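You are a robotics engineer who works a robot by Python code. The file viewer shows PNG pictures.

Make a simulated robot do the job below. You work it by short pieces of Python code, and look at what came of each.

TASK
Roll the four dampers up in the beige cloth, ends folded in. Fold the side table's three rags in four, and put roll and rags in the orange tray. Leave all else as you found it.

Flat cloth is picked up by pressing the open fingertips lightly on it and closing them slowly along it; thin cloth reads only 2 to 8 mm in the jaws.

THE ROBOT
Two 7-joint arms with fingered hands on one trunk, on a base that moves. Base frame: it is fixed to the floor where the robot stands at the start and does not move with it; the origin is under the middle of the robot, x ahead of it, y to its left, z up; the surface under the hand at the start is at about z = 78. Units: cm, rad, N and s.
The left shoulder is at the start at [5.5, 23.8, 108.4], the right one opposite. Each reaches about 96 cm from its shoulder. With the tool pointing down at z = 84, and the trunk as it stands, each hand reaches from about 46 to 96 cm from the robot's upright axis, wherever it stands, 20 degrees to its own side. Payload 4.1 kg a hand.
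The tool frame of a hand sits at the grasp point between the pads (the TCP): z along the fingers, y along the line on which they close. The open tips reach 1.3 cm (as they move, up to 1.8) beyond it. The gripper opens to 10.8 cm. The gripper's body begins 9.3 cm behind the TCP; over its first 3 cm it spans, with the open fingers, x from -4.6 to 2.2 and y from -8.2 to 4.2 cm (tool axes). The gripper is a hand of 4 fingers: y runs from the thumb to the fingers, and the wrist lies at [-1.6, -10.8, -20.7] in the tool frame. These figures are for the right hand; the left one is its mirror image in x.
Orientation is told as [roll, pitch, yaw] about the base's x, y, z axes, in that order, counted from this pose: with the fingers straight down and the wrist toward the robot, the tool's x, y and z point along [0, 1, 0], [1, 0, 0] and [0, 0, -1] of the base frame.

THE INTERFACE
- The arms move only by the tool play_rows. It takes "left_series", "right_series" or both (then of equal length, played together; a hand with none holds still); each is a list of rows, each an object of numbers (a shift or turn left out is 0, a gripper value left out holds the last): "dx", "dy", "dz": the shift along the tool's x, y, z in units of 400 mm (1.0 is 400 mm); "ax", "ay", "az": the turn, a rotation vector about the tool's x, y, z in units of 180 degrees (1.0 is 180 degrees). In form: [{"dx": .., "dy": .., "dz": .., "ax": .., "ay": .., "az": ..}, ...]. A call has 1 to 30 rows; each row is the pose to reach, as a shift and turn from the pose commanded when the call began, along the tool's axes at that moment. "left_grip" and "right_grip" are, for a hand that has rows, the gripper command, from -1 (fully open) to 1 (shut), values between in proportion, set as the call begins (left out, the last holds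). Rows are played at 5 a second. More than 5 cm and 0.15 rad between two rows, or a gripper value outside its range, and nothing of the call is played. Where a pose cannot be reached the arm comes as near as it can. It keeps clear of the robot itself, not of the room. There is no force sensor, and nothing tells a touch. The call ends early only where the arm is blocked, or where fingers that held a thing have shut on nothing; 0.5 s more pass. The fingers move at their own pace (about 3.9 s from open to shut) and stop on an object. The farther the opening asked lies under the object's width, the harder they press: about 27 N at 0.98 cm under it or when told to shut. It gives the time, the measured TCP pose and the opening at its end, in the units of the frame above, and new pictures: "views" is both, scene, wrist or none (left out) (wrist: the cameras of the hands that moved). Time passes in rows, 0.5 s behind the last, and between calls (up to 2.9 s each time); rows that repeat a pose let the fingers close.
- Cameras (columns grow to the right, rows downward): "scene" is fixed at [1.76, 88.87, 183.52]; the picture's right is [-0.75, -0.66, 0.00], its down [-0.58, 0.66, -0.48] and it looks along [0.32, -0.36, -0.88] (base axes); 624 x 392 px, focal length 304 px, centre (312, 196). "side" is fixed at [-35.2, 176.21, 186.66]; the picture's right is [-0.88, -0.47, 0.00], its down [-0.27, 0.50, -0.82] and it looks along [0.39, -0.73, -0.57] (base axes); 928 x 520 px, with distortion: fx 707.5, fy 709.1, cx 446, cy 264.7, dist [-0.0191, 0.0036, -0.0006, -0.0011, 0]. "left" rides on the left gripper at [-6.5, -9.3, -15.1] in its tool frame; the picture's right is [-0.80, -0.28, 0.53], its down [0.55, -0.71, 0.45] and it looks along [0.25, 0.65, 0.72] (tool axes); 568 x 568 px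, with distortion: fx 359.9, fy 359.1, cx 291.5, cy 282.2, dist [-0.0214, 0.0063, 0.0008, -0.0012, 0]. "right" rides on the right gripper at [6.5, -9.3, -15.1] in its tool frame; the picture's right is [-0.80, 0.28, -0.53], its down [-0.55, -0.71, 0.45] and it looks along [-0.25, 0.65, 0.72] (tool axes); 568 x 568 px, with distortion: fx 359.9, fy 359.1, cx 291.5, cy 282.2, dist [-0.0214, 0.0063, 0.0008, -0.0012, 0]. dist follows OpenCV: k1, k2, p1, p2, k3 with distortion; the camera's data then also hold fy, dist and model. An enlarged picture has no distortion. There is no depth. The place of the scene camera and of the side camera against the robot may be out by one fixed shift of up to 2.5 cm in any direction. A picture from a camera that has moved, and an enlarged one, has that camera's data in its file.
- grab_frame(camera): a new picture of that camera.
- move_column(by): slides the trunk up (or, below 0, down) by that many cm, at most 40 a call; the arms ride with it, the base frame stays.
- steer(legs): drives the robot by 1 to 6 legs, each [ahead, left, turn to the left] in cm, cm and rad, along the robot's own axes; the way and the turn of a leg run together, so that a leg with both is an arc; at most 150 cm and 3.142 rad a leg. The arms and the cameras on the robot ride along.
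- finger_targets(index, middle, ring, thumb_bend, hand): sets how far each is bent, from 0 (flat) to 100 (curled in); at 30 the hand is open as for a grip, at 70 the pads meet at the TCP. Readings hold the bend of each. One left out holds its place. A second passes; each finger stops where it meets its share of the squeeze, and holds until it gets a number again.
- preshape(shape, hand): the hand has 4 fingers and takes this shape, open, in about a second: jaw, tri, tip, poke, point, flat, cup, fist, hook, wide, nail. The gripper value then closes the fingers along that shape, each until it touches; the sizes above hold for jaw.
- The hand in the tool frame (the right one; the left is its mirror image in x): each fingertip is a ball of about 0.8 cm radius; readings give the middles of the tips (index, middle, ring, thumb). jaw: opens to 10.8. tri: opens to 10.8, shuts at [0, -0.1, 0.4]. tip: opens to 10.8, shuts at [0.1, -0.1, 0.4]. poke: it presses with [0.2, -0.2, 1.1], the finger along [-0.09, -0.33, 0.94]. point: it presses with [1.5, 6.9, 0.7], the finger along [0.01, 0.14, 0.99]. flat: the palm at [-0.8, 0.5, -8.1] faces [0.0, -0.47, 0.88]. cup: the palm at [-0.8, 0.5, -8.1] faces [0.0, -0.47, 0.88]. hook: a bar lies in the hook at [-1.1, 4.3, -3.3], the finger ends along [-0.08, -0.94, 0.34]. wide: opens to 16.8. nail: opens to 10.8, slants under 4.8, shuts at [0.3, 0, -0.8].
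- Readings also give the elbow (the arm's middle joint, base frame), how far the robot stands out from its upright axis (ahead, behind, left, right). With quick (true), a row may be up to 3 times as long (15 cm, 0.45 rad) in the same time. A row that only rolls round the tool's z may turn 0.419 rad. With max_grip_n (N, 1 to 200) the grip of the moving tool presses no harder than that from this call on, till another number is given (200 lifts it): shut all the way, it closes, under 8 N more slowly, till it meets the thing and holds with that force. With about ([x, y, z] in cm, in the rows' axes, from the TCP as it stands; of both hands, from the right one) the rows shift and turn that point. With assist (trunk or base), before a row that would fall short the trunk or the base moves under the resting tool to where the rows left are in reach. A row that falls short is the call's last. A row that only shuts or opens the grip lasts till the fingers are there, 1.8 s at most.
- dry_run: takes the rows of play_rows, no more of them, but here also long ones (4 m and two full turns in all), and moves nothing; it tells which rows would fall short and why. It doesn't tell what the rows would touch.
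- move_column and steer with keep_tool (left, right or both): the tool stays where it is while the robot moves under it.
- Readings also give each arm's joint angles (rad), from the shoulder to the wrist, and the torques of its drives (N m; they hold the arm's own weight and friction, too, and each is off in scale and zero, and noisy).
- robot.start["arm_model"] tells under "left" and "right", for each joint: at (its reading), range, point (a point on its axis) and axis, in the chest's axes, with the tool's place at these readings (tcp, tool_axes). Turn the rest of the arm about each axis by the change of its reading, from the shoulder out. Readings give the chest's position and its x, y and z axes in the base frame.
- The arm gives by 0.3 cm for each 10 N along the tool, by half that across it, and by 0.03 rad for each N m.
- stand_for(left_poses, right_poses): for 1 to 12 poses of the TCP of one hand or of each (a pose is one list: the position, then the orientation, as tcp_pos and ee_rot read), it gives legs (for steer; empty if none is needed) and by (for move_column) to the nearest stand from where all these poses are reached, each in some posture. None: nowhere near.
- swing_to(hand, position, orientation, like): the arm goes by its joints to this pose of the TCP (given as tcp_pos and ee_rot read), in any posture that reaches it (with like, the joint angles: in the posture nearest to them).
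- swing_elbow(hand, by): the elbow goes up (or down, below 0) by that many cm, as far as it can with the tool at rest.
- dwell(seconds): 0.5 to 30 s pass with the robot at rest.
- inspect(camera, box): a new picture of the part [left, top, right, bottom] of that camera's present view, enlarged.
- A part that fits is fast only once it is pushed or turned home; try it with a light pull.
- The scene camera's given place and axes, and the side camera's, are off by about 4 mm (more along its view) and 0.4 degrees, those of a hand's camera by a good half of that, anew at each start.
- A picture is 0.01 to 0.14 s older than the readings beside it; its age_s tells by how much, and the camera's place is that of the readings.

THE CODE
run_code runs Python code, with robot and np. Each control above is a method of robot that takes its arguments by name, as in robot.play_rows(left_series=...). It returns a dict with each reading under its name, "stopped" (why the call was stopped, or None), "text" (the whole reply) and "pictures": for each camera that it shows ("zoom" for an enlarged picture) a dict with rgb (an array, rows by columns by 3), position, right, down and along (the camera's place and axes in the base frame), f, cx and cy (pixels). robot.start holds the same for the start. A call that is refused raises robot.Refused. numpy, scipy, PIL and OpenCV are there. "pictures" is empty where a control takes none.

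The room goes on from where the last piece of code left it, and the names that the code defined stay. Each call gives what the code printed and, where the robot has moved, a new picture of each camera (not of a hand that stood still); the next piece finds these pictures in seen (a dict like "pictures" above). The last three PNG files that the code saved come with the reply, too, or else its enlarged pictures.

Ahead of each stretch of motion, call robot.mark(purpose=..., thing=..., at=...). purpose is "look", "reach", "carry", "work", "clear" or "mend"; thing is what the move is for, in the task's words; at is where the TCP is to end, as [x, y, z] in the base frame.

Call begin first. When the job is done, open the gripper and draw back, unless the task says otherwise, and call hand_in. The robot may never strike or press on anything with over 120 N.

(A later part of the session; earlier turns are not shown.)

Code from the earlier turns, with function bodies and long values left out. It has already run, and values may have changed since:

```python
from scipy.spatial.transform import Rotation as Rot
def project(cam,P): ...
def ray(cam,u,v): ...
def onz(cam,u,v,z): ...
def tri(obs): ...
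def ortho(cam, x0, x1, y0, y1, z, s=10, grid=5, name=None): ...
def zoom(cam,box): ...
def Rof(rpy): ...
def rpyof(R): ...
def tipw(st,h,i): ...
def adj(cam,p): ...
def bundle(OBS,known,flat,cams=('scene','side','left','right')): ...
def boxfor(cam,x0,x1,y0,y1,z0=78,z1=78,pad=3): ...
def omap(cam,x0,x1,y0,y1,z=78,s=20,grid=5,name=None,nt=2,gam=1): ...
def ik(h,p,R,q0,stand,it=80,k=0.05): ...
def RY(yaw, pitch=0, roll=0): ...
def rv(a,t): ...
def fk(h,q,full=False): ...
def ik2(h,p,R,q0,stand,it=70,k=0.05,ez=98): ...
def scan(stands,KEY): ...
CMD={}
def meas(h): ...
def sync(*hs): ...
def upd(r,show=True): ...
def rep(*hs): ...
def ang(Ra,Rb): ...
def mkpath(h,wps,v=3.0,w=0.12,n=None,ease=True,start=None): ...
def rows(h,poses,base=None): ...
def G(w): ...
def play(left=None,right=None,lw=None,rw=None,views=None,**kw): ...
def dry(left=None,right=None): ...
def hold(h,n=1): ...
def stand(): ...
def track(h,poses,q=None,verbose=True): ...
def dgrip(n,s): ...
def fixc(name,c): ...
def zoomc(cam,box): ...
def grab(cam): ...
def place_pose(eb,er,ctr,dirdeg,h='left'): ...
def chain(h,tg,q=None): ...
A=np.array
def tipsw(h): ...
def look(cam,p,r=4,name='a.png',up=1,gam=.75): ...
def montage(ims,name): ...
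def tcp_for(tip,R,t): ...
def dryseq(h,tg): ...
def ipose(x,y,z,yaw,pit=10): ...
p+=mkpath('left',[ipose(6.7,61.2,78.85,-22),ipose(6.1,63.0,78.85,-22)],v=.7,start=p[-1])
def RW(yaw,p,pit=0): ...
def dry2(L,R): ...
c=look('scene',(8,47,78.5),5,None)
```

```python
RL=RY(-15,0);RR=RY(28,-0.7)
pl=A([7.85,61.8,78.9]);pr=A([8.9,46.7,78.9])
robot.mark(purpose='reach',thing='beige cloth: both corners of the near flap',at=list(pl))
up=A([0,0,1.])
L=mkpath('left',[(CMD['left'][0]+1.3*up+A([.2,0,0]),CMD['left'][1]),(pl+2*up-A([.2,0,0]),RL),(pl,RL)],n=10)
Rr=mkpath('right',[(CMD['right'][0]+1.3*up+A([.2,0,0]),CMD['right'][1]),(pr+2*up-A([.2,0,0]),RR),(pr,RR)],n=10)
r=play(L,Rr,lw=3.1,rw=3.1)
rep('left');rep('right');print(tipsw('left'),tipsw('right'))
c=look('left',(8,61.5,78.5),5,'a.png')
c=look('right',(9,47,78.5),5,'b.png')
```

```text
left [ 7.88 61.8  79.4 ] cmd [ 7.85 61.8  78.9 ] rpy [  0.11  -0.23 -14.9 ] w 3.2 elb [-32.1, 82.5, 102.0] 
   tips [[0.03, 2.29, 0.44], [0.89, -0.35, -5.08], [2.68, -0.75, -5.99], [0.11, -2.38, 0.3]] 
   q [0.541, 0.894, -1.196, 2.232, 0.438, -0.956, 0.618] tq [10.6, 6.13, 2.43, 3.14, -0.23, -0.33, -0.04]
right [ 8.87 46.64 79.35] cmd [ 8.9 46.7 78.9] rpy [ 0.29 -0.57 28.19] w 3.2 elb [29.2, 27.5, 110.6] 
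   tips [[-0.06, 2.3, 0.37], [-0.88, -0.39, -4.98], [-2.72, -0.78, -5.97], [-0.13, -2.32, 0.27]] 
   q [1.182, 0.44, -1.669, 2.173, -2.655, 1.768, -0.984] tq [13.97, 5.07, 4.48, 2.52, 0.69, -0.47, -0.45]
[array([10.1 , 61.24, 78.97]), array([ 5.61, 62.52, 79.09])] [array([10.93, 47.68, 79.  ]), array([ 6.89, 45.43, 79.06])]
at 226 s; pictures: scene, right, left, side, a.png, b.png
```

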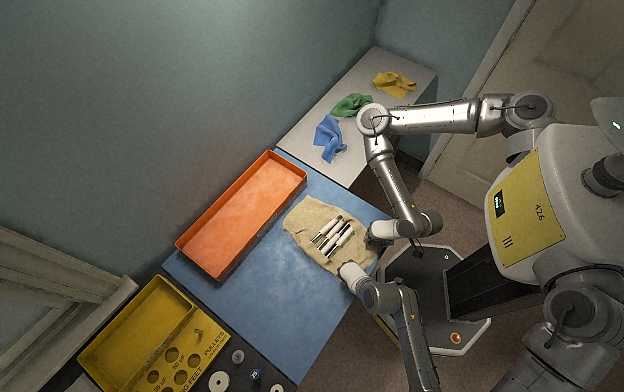

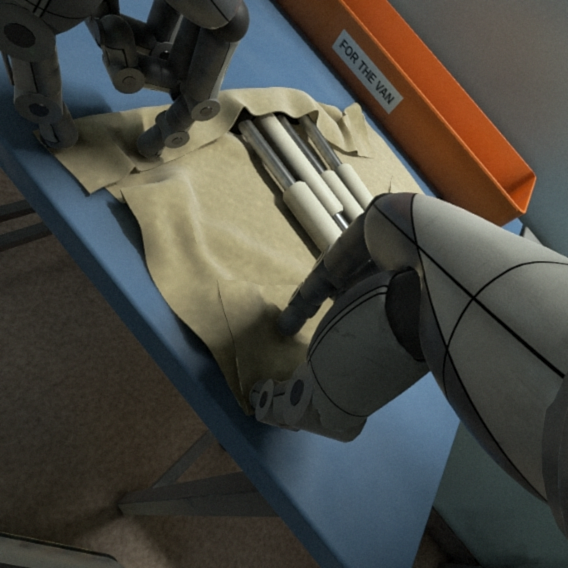

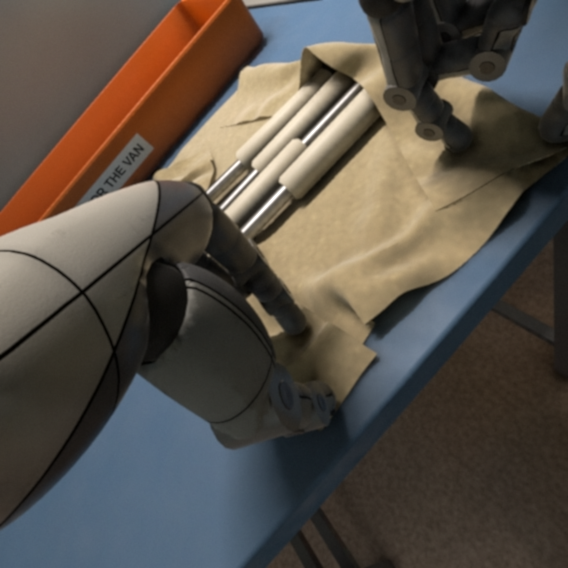

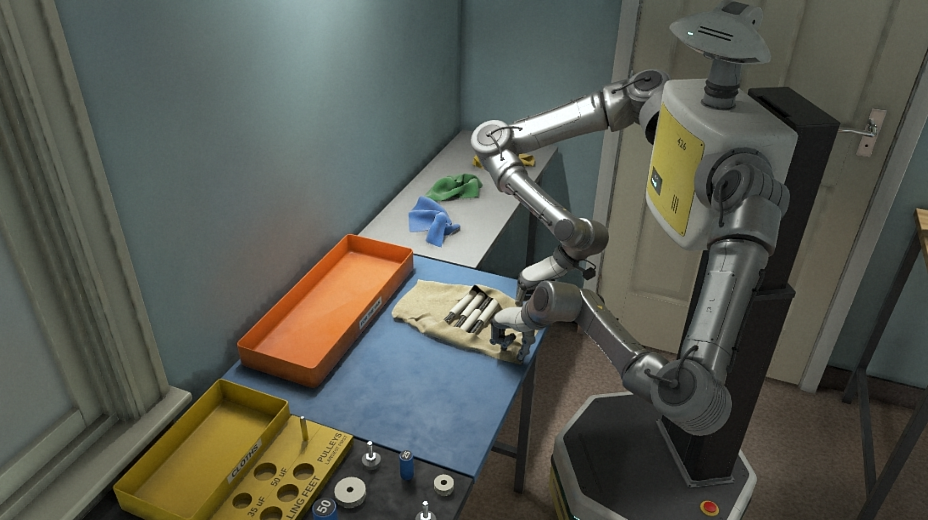

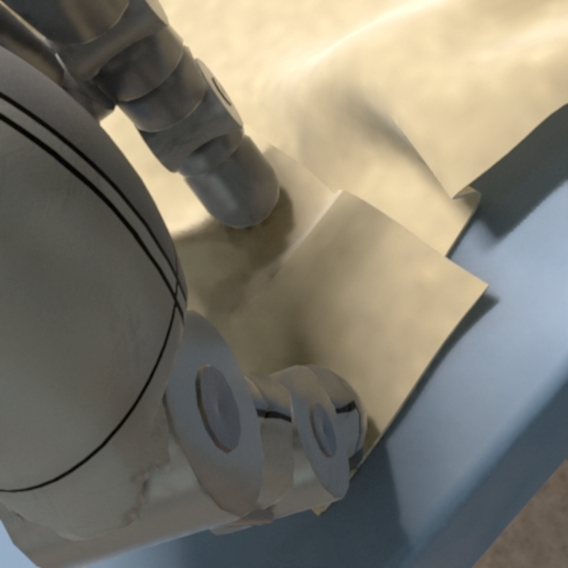

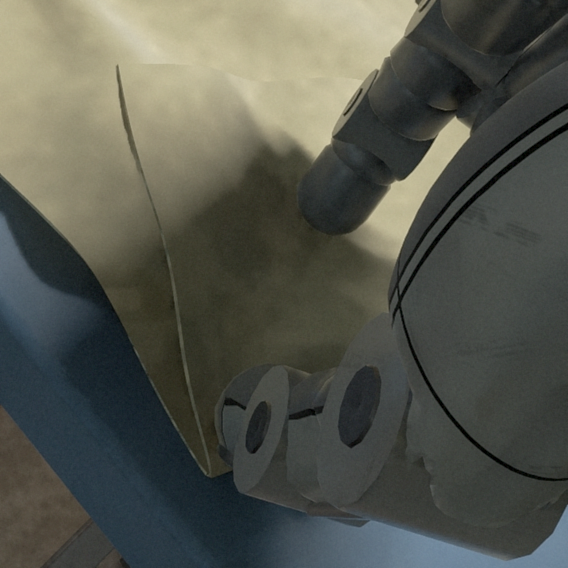

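```python
robot.mark(purpose='work',thing='beige cloth: pinch the near corners',at=list(pl+1.1*RL[:,1]))
L=mkpath('left',[(pl+1.1*RL[:,1]+.1*up,RL)],n=9,ease=False)
Rr=mkpath('right',[(pr+1.1*RR[:,1]+.1*up,RR)],n=9,ease=False)
r=play(L,Rr,lw=0,rw=0,max_grip_n=7)
rep('left');rep('right')
c=look('left',(9,61.5,79),4,'a.png')
c=look('right',(10,47.2,79),4,'b.png')
```

```text
left [ 8.83 61.54 79.42] cmd [ 8.91 61.52 79.  ] rpy [  0.    0.  -14.9] w 0.0 elb [-30.99, 82.4, 101.7] 
   tips [[-0.18, 0.36, 0.34], [0.87, -0.43, -5.59], [2.67, -0.76, -6.41], [0.01, -1.22, 0.47]] 
   q [0.562, 0.871, -1.197, 2.218, 0.452, -0.97, 0.62] tq [10.39, 6.24, 3.31, 3.36, -0.64, 0.06, 0.02]
right [ 9.78 47.2  79.2 ] cmd [ 9.87 47.22 79.01] rpy [ 0.29 -0.69 28.19] w 1.32 elb [29.2, 30.0, 114.1] 
   tips [[0.17, 0.83, 0.22], [-0.83, -0.29, -6.35], [-2.61, -0.45, -7.11], [0.0, -0.85, 0.08]] 
   q [1.293, 0.417, -1.763, 2.142, -2.59, 1.684, -0.883] tq [16.98, 4.91, 6.84, 2.8, 0.19, -0.07, -0.35]
at 229 s; pictures: scene, right, left, side, a.png, b.png
```

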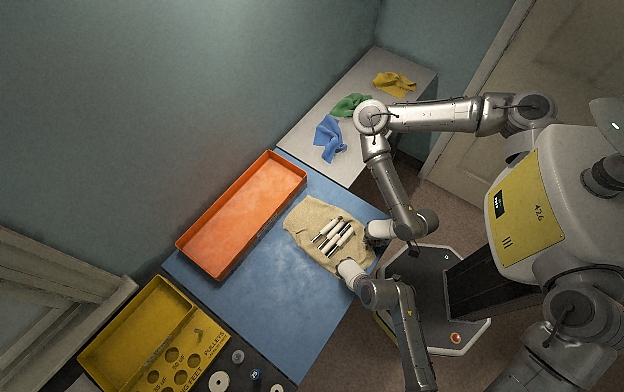

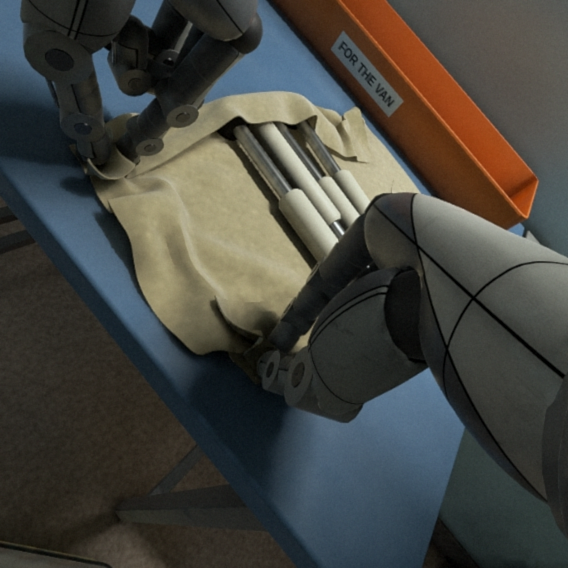

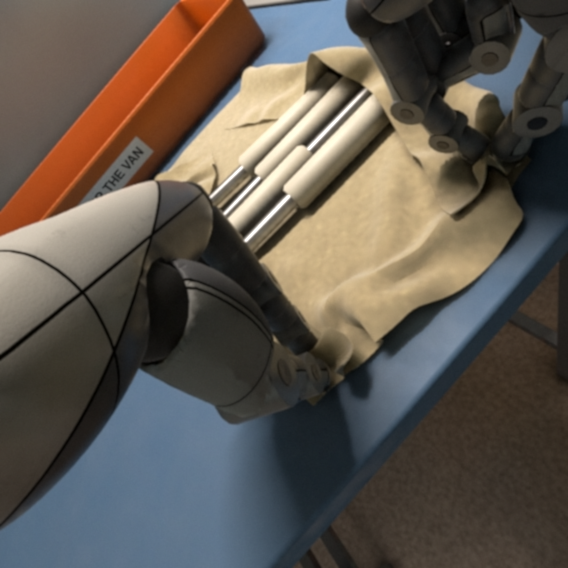

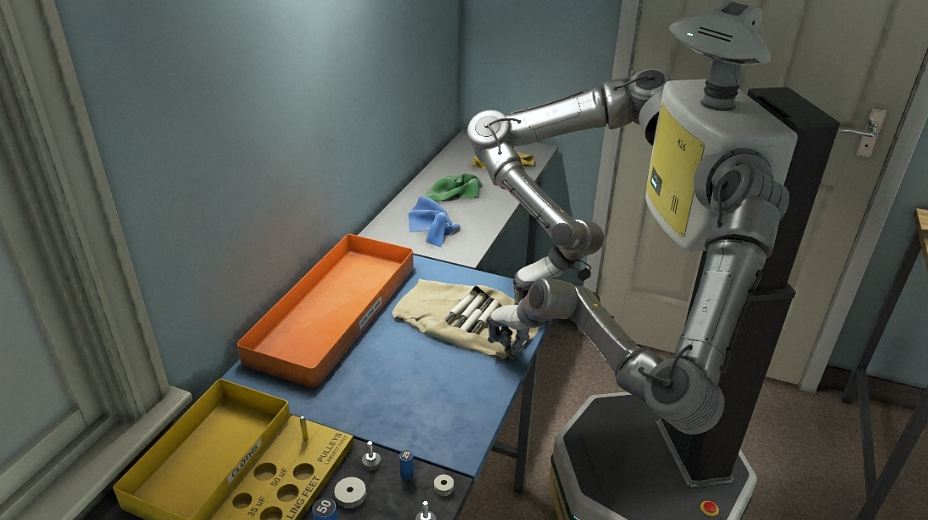

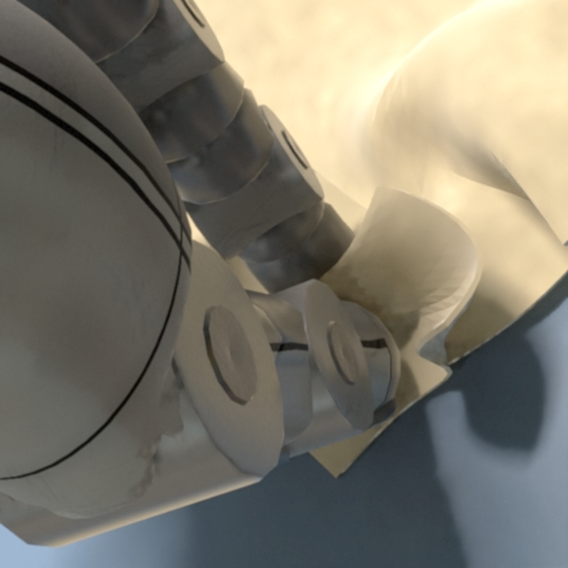

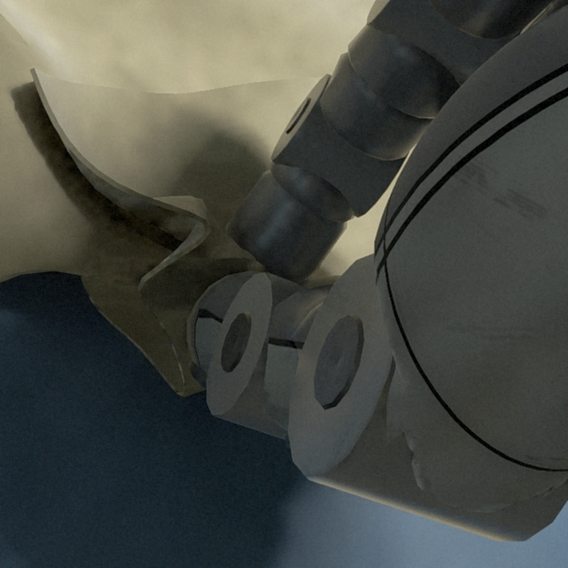

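```python
robot.mark(purpose='work',thing='beige cloth: fold the near flap over the dampers',at=[24.5,61.5,81.8])
L=hold('left',2)+mkpath('left',[(A([9.6,61.7,81.3]),RW(-15,2)),(A([11.2,61.9,83.3]),RW(-15,6))],n=6)
Rr=hold('right',2)+mkpath('right',[(A([10.5,47.1,81.2]),RW(28,2)),(A([11.9,46.9,83.0]),RW(28,6))],n=6)
r=play(L,Rr,lw=0,rw=0,max_grip_n=20)
rep('left');rep('right')
c=look('left',(12,57,81),9,'a.png')
c=look('right',(12,52,81),9,'b.png')
c=look('side',(15,55,80),12,'c.png')
```

```text
left [11.17 61.9  83.27] cmd [11.2 61.9 83.3] rpy [ -1.72   5.67 -14.9 ] w 0.0 elb [-26.0, 84.1, 105.4] 
   tips [[-0.17, 0.29, 0.43], [0.86, -0.25, -6.26], [2.73, -0.45, -6.96], [-0.03, -1.11, 0.4]] 
   q [0.74, 0.86, -1.199, 2.222, 0.679, -1.089, 0.642] tq [16.24, 6.07, 6.38, 5.89, -1.61, 0.8, -0.05]
right [11.97 46.68 82.79] cmd [11.9 46.9 83. ] rpy [ 2.98  5.33 28.07] w 0.53 elb [32.1, 25.8, 118.3] 
   tips [[0.27, 0.65, 0.29], [-0.89, -0.24, -6.38], [-2.61, -0.45, -7.11], [0.06, -0.75, 0.18]] 
   q [1.347, 0.578, -1.691, 2.196, -2.464, 1.531, -0.955] tq [19.1, 6.34, 8.91, 4.06, 0.29, 0.24, -0.25]
at 232 s; pictures: scene, right, left, side, a.png, b.png, c.png
```

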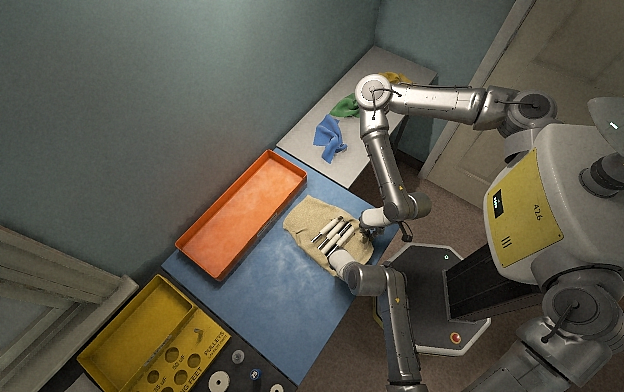

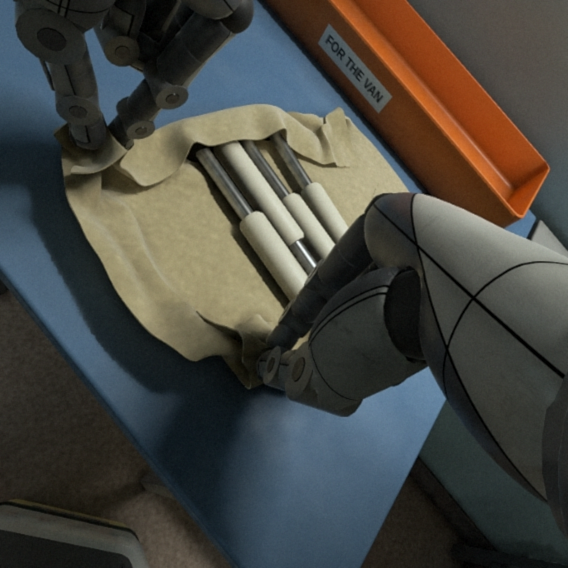

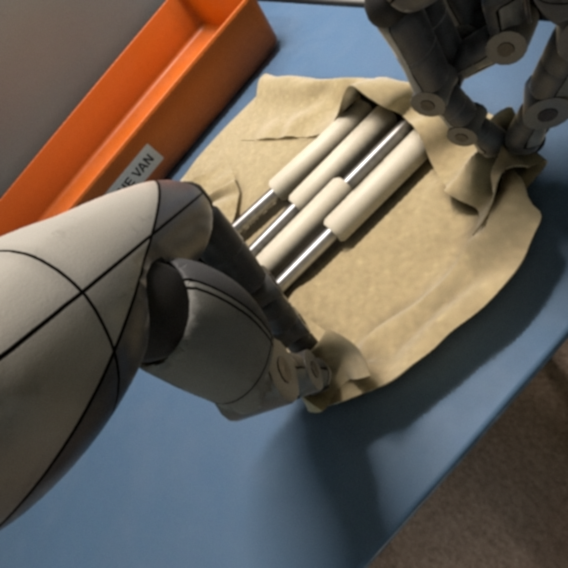

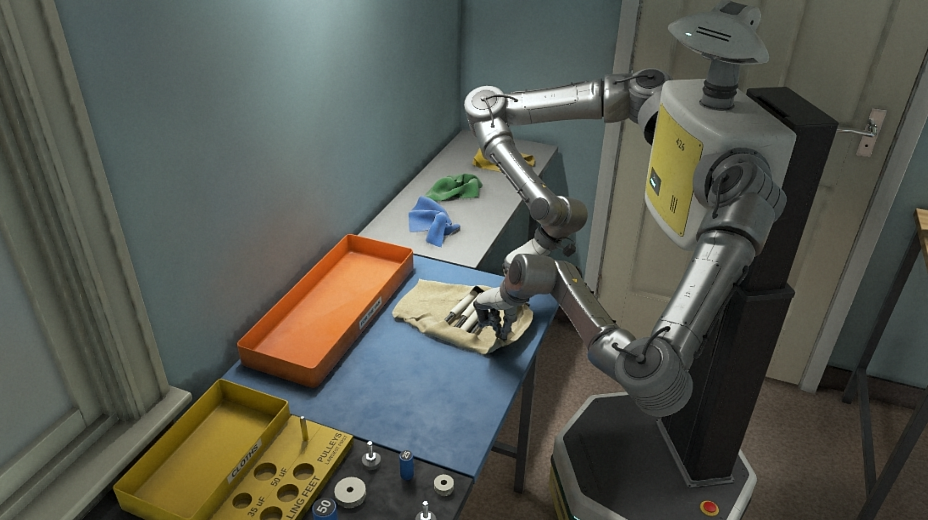

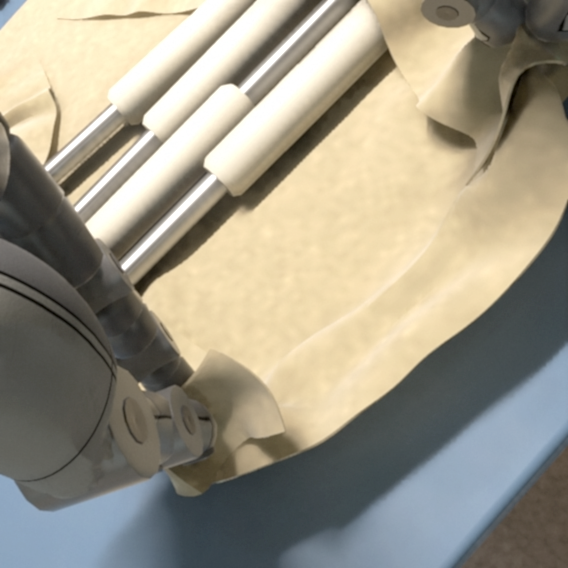

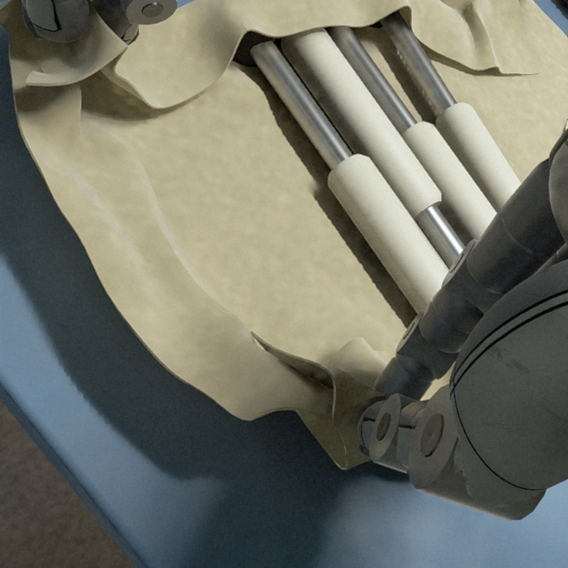

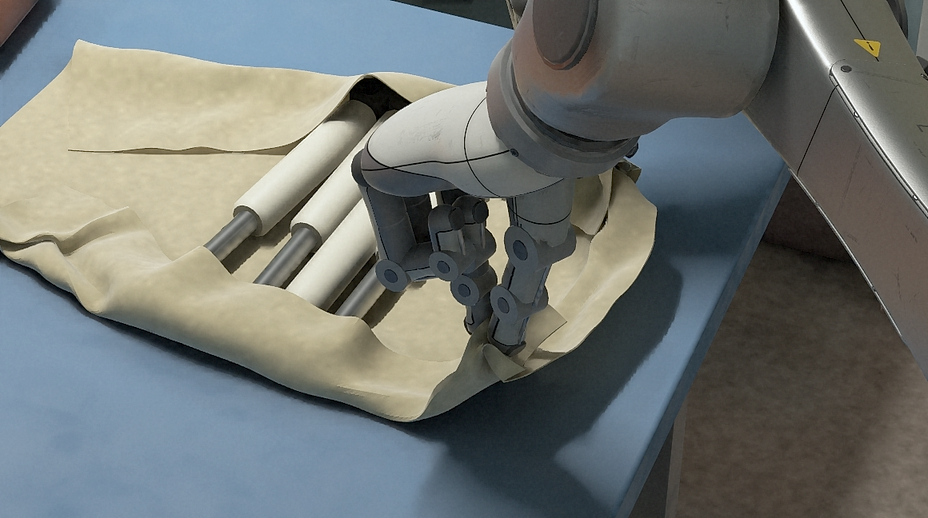

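```python
L=mkpath('left',[(A([14.2,62.2,85.6]),RW(-15,13)),(A([18.2,62.3,86.4]),RW(-15,22)),(A([22.0,62.3,85.2]),RW(-15,30))],n=10)
Rr=mkpath('right',[(A([14.6,46.5,85.0]),RW(28,13)),(A([18.4,46.3,85.7]),RW(28,22)),(A([21.8,46.3,84.6]),RW(28,30))],n=10)
r=play(L,Rr,max_grip_n=20)
rep('left');rep('right')
c=look('left',(20,55,82),10,'a.png')
c=look('right',(20,54,82),10,'b.png')
c=look('side',(20,55,81),12,'c.png')
```

```text
left [22.04 62.3  85.17] cmd [22.  62.3 85.2] rpy [ -8.48  28.99 -17.13] w 0.0 elb [-8.5, 79.2, 111.1] 
   tips [[-0.17, 0.29, 0.43], [0.86, -0.25, -6.26], [2.73, -0.45, -6.96], [0.09, -1.18, 0.37]] 
   q [1.124, 0.536, -1.215, 1.641, 1.285, -1.356, 0.438] tq [22.94, 4.21, 7.55, 2.8, -1.26, 0.45, -0.04]
right [21.84 46.12 84.4 ] cmd [21.8 46.3 84.6] rpy [15.18 26.07 31.68] w 0.33 elb [35.0, 12.3, 122.9] 
   tips [[0.17, 0.65, 0.39], [-0.89, -0.24, -6.38], [-2.61, -0.45, -7.11], [0.06, -0.75, 0.18]] 
   q [1.328, 0.958, -1.663, 1.881, -1.913, 0.864, -1.613] tq [21.22, 7.81, 10.43, 2.4, 0.81, -0.34, -0.3]
at 235 s; pictures: scene, right, left, side, a.png, b.png, c.png
```

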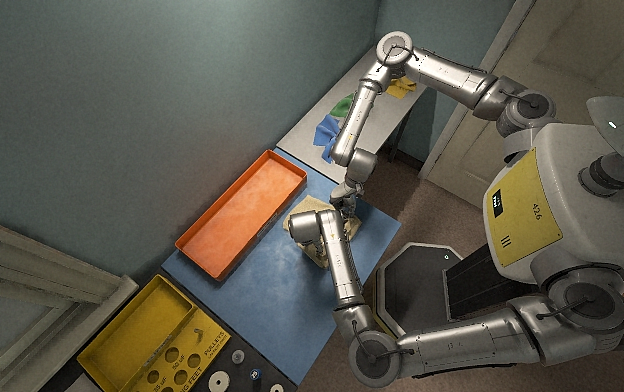

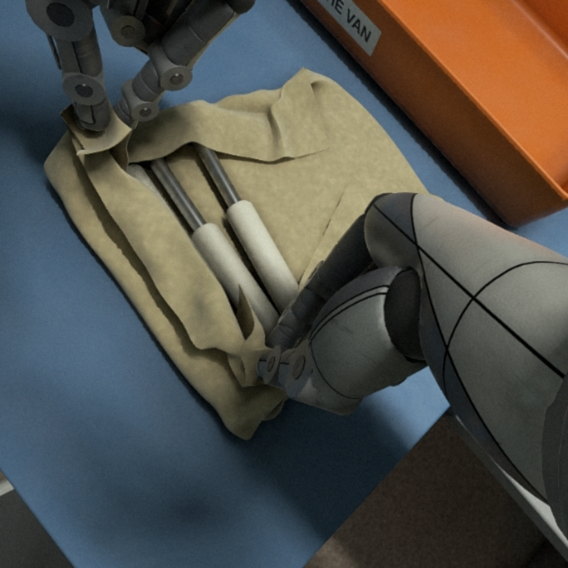

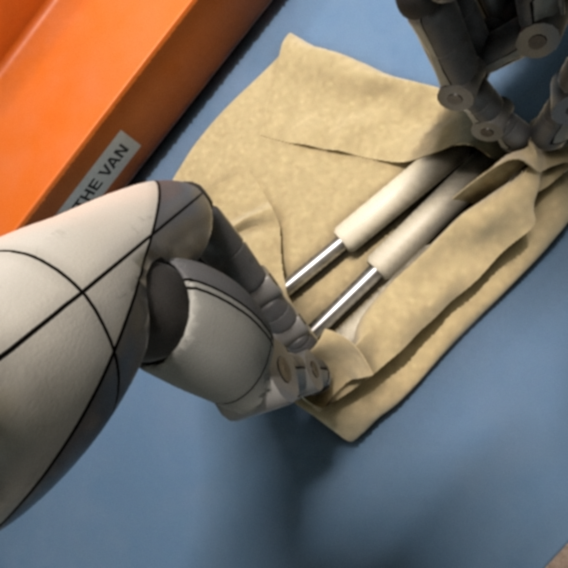

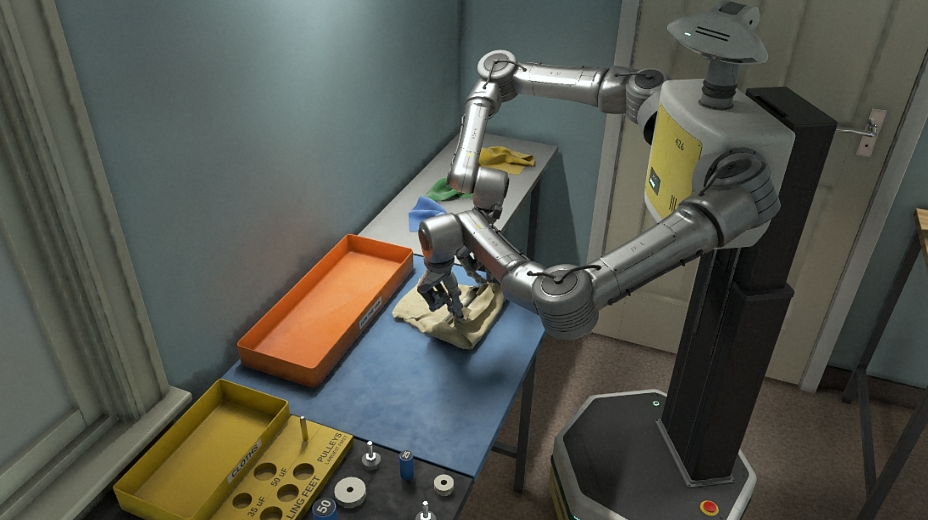

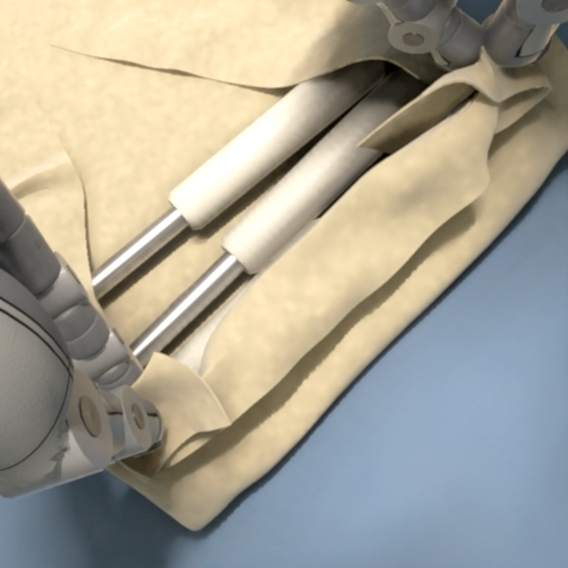

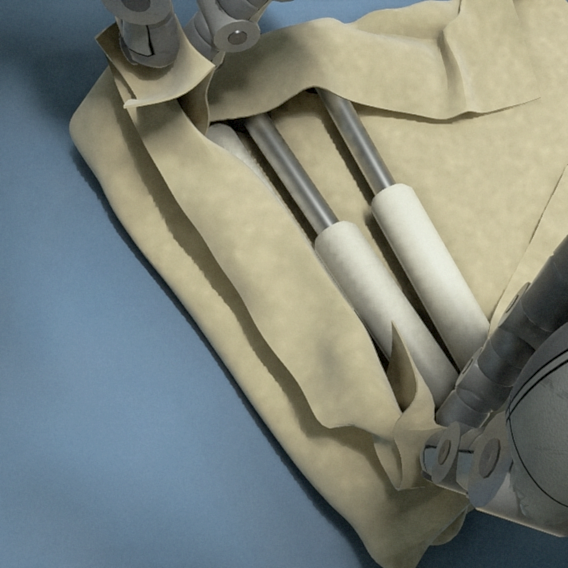

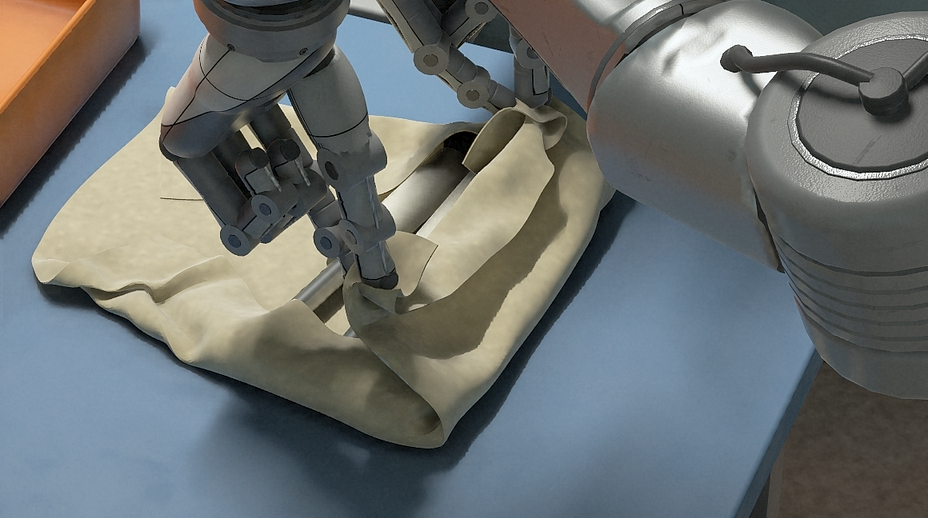

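```python
cl=look('left',(20,55,82),10,None);cr=look('right',(20,54,82),10,None);cs=look('side',(20,55,81),12,None)
a=ortho(cl,10,32,40,68,79,32,2);b=ortho(cr,10,32,40,68,79,32,2)
a.save('a.png');b.save('b.png')
# hem corner points
print('hem kink near right',tri([(cl,488,188),(cr,322,425),(cs,553,177)]))
print('left strip corner',tri([(cl,229,428),(cr,124,104)]))
print('right strip corner',tri([(cl,359,147),(cr,393,322)]))
print(tipsw('left'),tipsw('right'))
ortho(cs,10,32,40,68,79,32,2,'c.png')
```

```text
hem kink near right (array([18.35, 49.01, 82.65]), array([0.21, 0.11, 0.12]))
left strip corner (array([18.88, 60.27, 85.71]), array([0.11, 0.11]))
right strip corner (array([22.2 , 50.62, 83.21]), array([0.06, 0.06]))
[array([22.03, 62.06, 84.68]), array([20.89, 62.69, 85.41])] [array([22.07, 46.58, 83.82]), array([21.15, 45.82, 84.59])]
at 235 s; pictures: a.png, b.png, c.png
```

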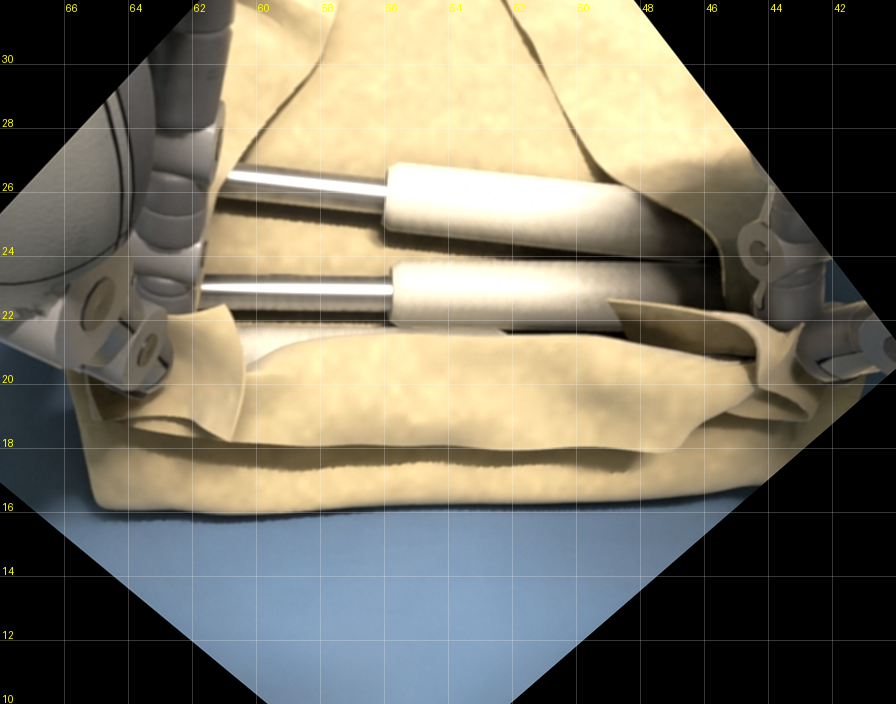

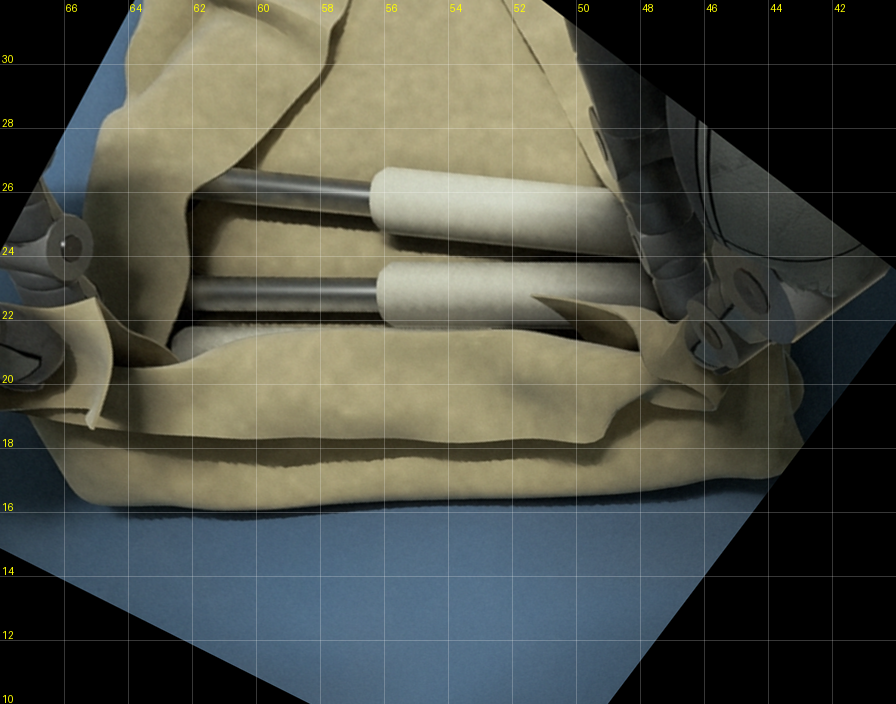

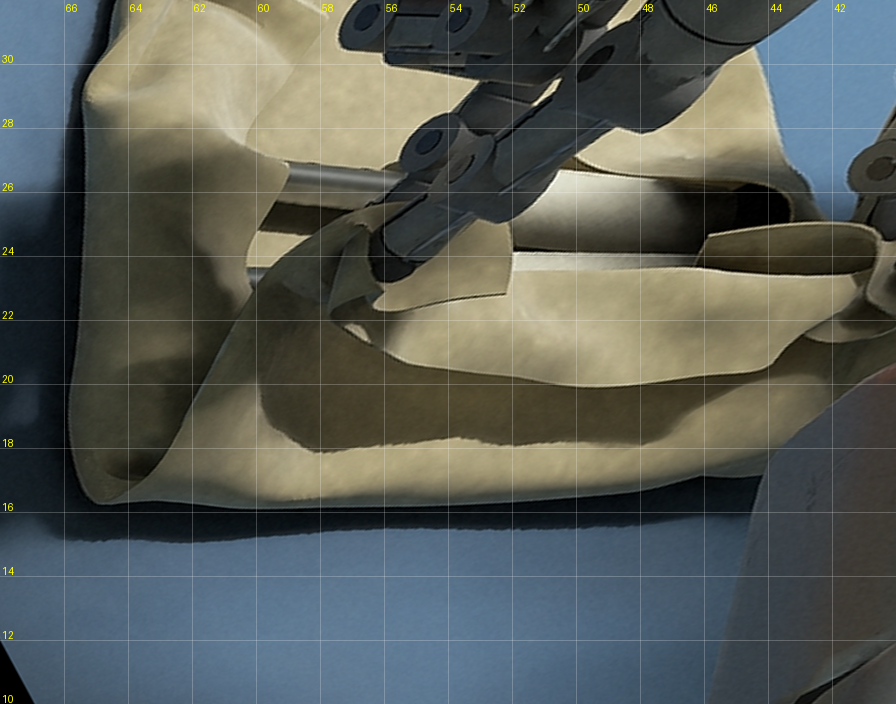

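```python
L=mkpath('left',[(A([24.0,62.3,83.7]),RW(-15,36)),(A([25.2,62.3,82.2]),RW(-15,40))],n=6)
Rr=mkpath('right',[(A([23.5,46.2,83.5]),RW(28,36)),(A([24.6,46.1,82.3]),RW(28,40))],n=6)
r=play(L,Rr,max_grip_n=20)
rep('left');rep('right')
cl=look('left',(22,55,81),10,None);cr=look('right',(22,54,81),10,None);cs=look('side',(22,55,81),12,'c.png')
ortho(cl,12,34,40,68,80.3,32,2,'a.png');ortho(cr,12,34,40,68,80.3,32,2,'b.png')
```

```text
left [25.17 62.24 82.14] cmd [25.2 62.3 82.2] rpy [-12.32  38.39 -19.6 ] w 0.0 elb [-2.8, 73.5, 110.8] 
   tips [[-0.17, 0.29, 0.43], [0.86, -0.25, -6.26], [2.73, -0.45, -6.96], [0.09, -1.18, 0.37]] 
   q [1.189, 0.337, -1.246, 1.244, 1.408, -1.436, 0.262] tq [25.57, 4.32, 6.78, 2.82, -0.95, 0.05, -0.08]
right [24.61 45.91 82.13] cmd [24.6 46.1 82.3] rpy [21.89 34.49 34.89] w 0.33 elb [34.7, 10.1, 119.6] 
   tips [[0.17, 0.65, 0.39], [-0.89, -0.24, -6.38], [-2.61, -0.45, -7.11], [0.06, -0.75, 0.18]] 
   q [1.213, 0.976, -1.637, 1.663, -1.571, 0.766, -2.021] tq [21.04, 9.73, 10.32, 2.12, 0.87, -0.6, -0.22]
at 237 s; pictures: scene, right, left, side, c.png, a.png, b.png
```

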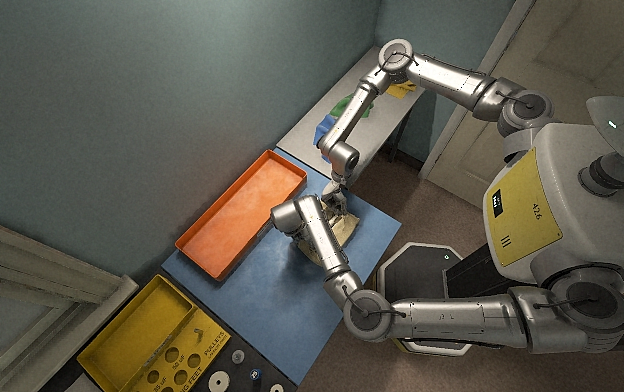

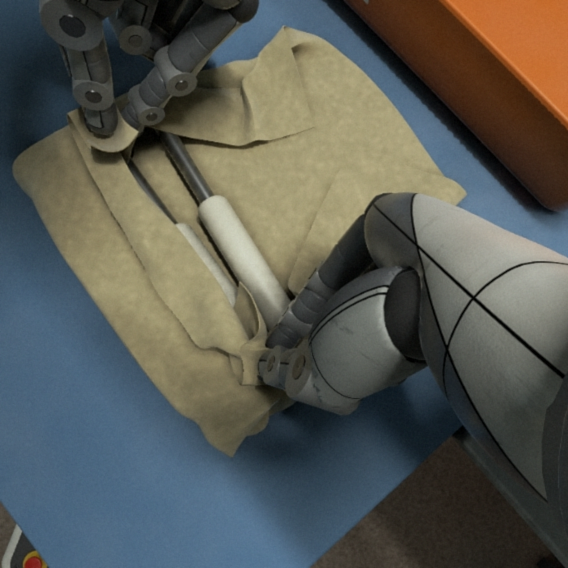

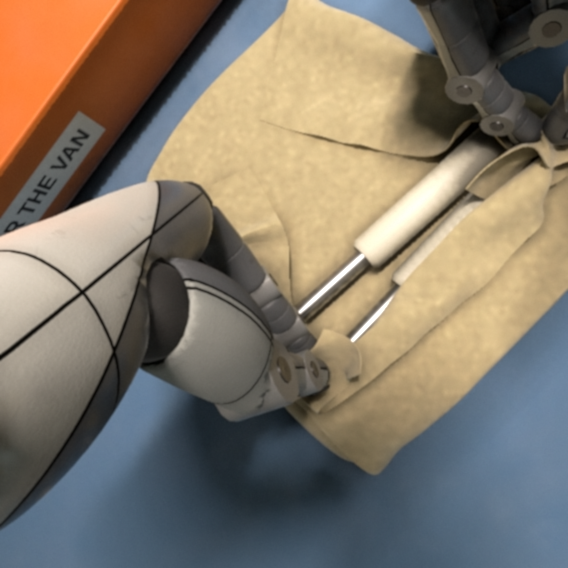

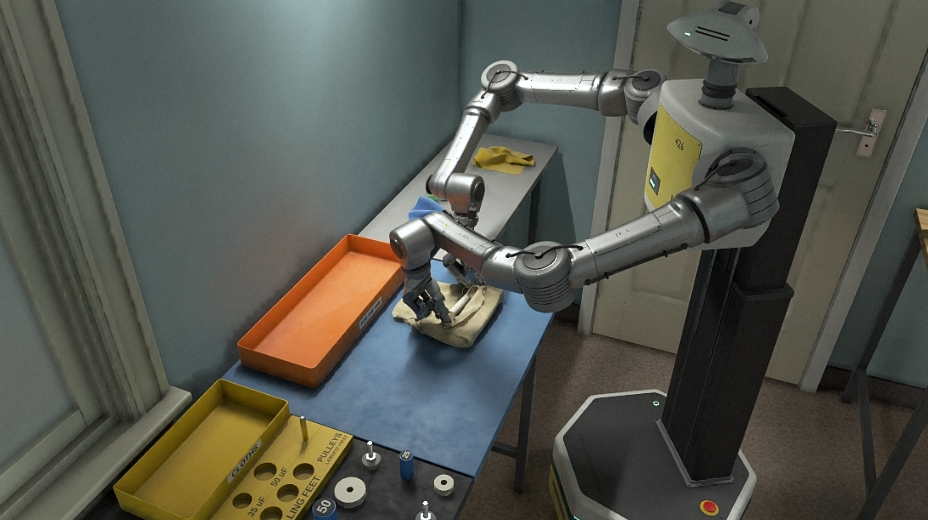

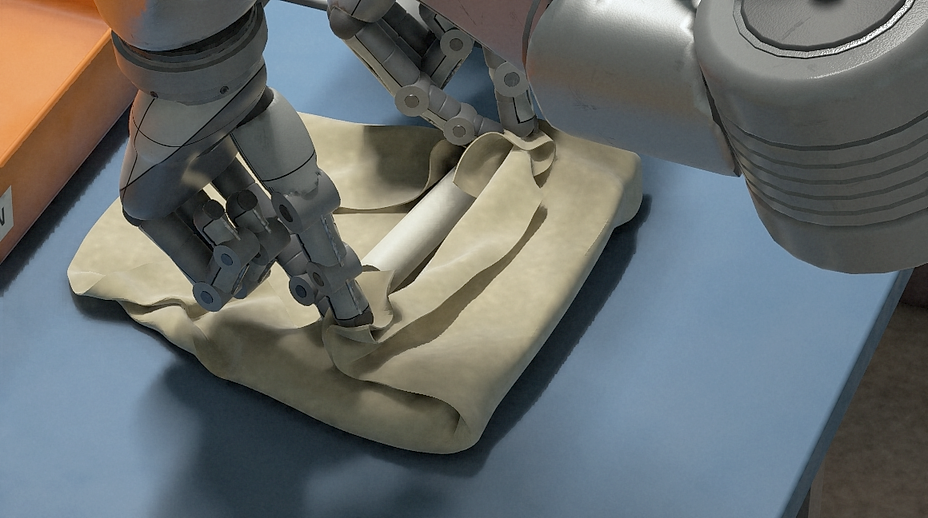

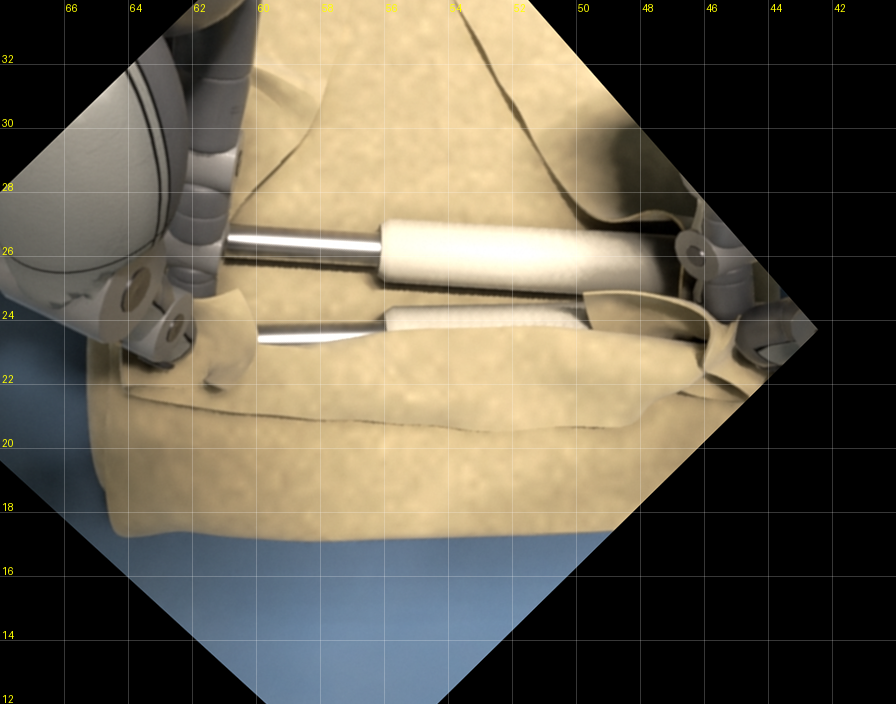

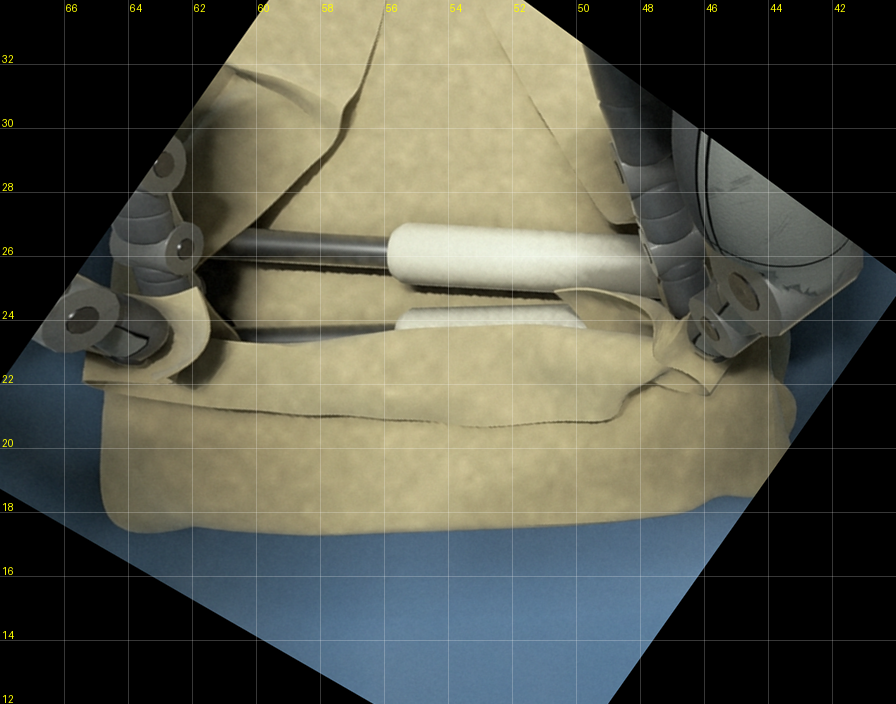

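```python
robot.mark(purpose='clear',thing='beige cloth: let go of the near flap',at=[28.5,61.6,82.2])
L=mkpath('left',[(A([26.6,62.1,82.4]),RW(-15,22)),(A([28.6,61.6,82.2]),RW(-15,0))],n=10)
Rr=mkpath('right',[(A([25.9,46.5,82.6]),RW(28,22)),(A([28.0,47.3,82.4]),RW(28,0))],n=10)
r=play(L,Rr,lw=4,rw=4,max_grip_n=20)
rep('left');rep('right');print(tipsw('left'),tipsw('right'))
cl=look('left',(23,55,81),10,None);cr=look('right',(23,54,81),10,None);cs=look('side',(22,55,81),12,'c.png')
ortho(cl,12,34,40,68,80.3,32,2,'a.png');ortho(cr,12,34,40,68,80.3,32,2,'b.png')
```

```text
left [28.6  61.57 82.23] cmd [28.6 61.6 82.2] rpy [  0.     0.23 -15.18] w 4.3 elb [-13.2, 79.1, 104.9] 
   tips [[-0.02, 2.81, 0.37], [0.87, -0.33, -5.09], [2.71, -0.66, -5.97], [0.23, -2.84, 0.33]] 
   q [0.93, 0.553, -1.211, 1.717, 0.754, -0.929, 0.511] tq [20.9, 3.98, 7.35, 4.34, -1.6, 1.0, -0.1]
right [27.99 47.09 82.28] cmd [28.  47.3 82.4] rpy [ 0.    0.11 27.67] w 3.88 elb [34.6, 17.7, 122.1] 
   tips [[-0.02, 2.83, 0.59], [-0.88, -0.39, -5.07], [-2.65, -0.68, -5.99], [-0.23, -2.77, 0.32]] 
   q [1.367, 0.819, -1.719, 1.983, -2.501, 1.244, -1.244] tq [21.64, 7.55, 9.35, 2.22, 0.16, 0.22, -0.25]
[array([31.31, 60.82, 81.85]), array([25.92, 62.54, 81.91])] [array([30.5 , 48.39, 81.68]), array([25.64, 45.6 , 81.97])]
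at 239 s; pictures: scene, right, left, side, c.png, a.png, b.png
```

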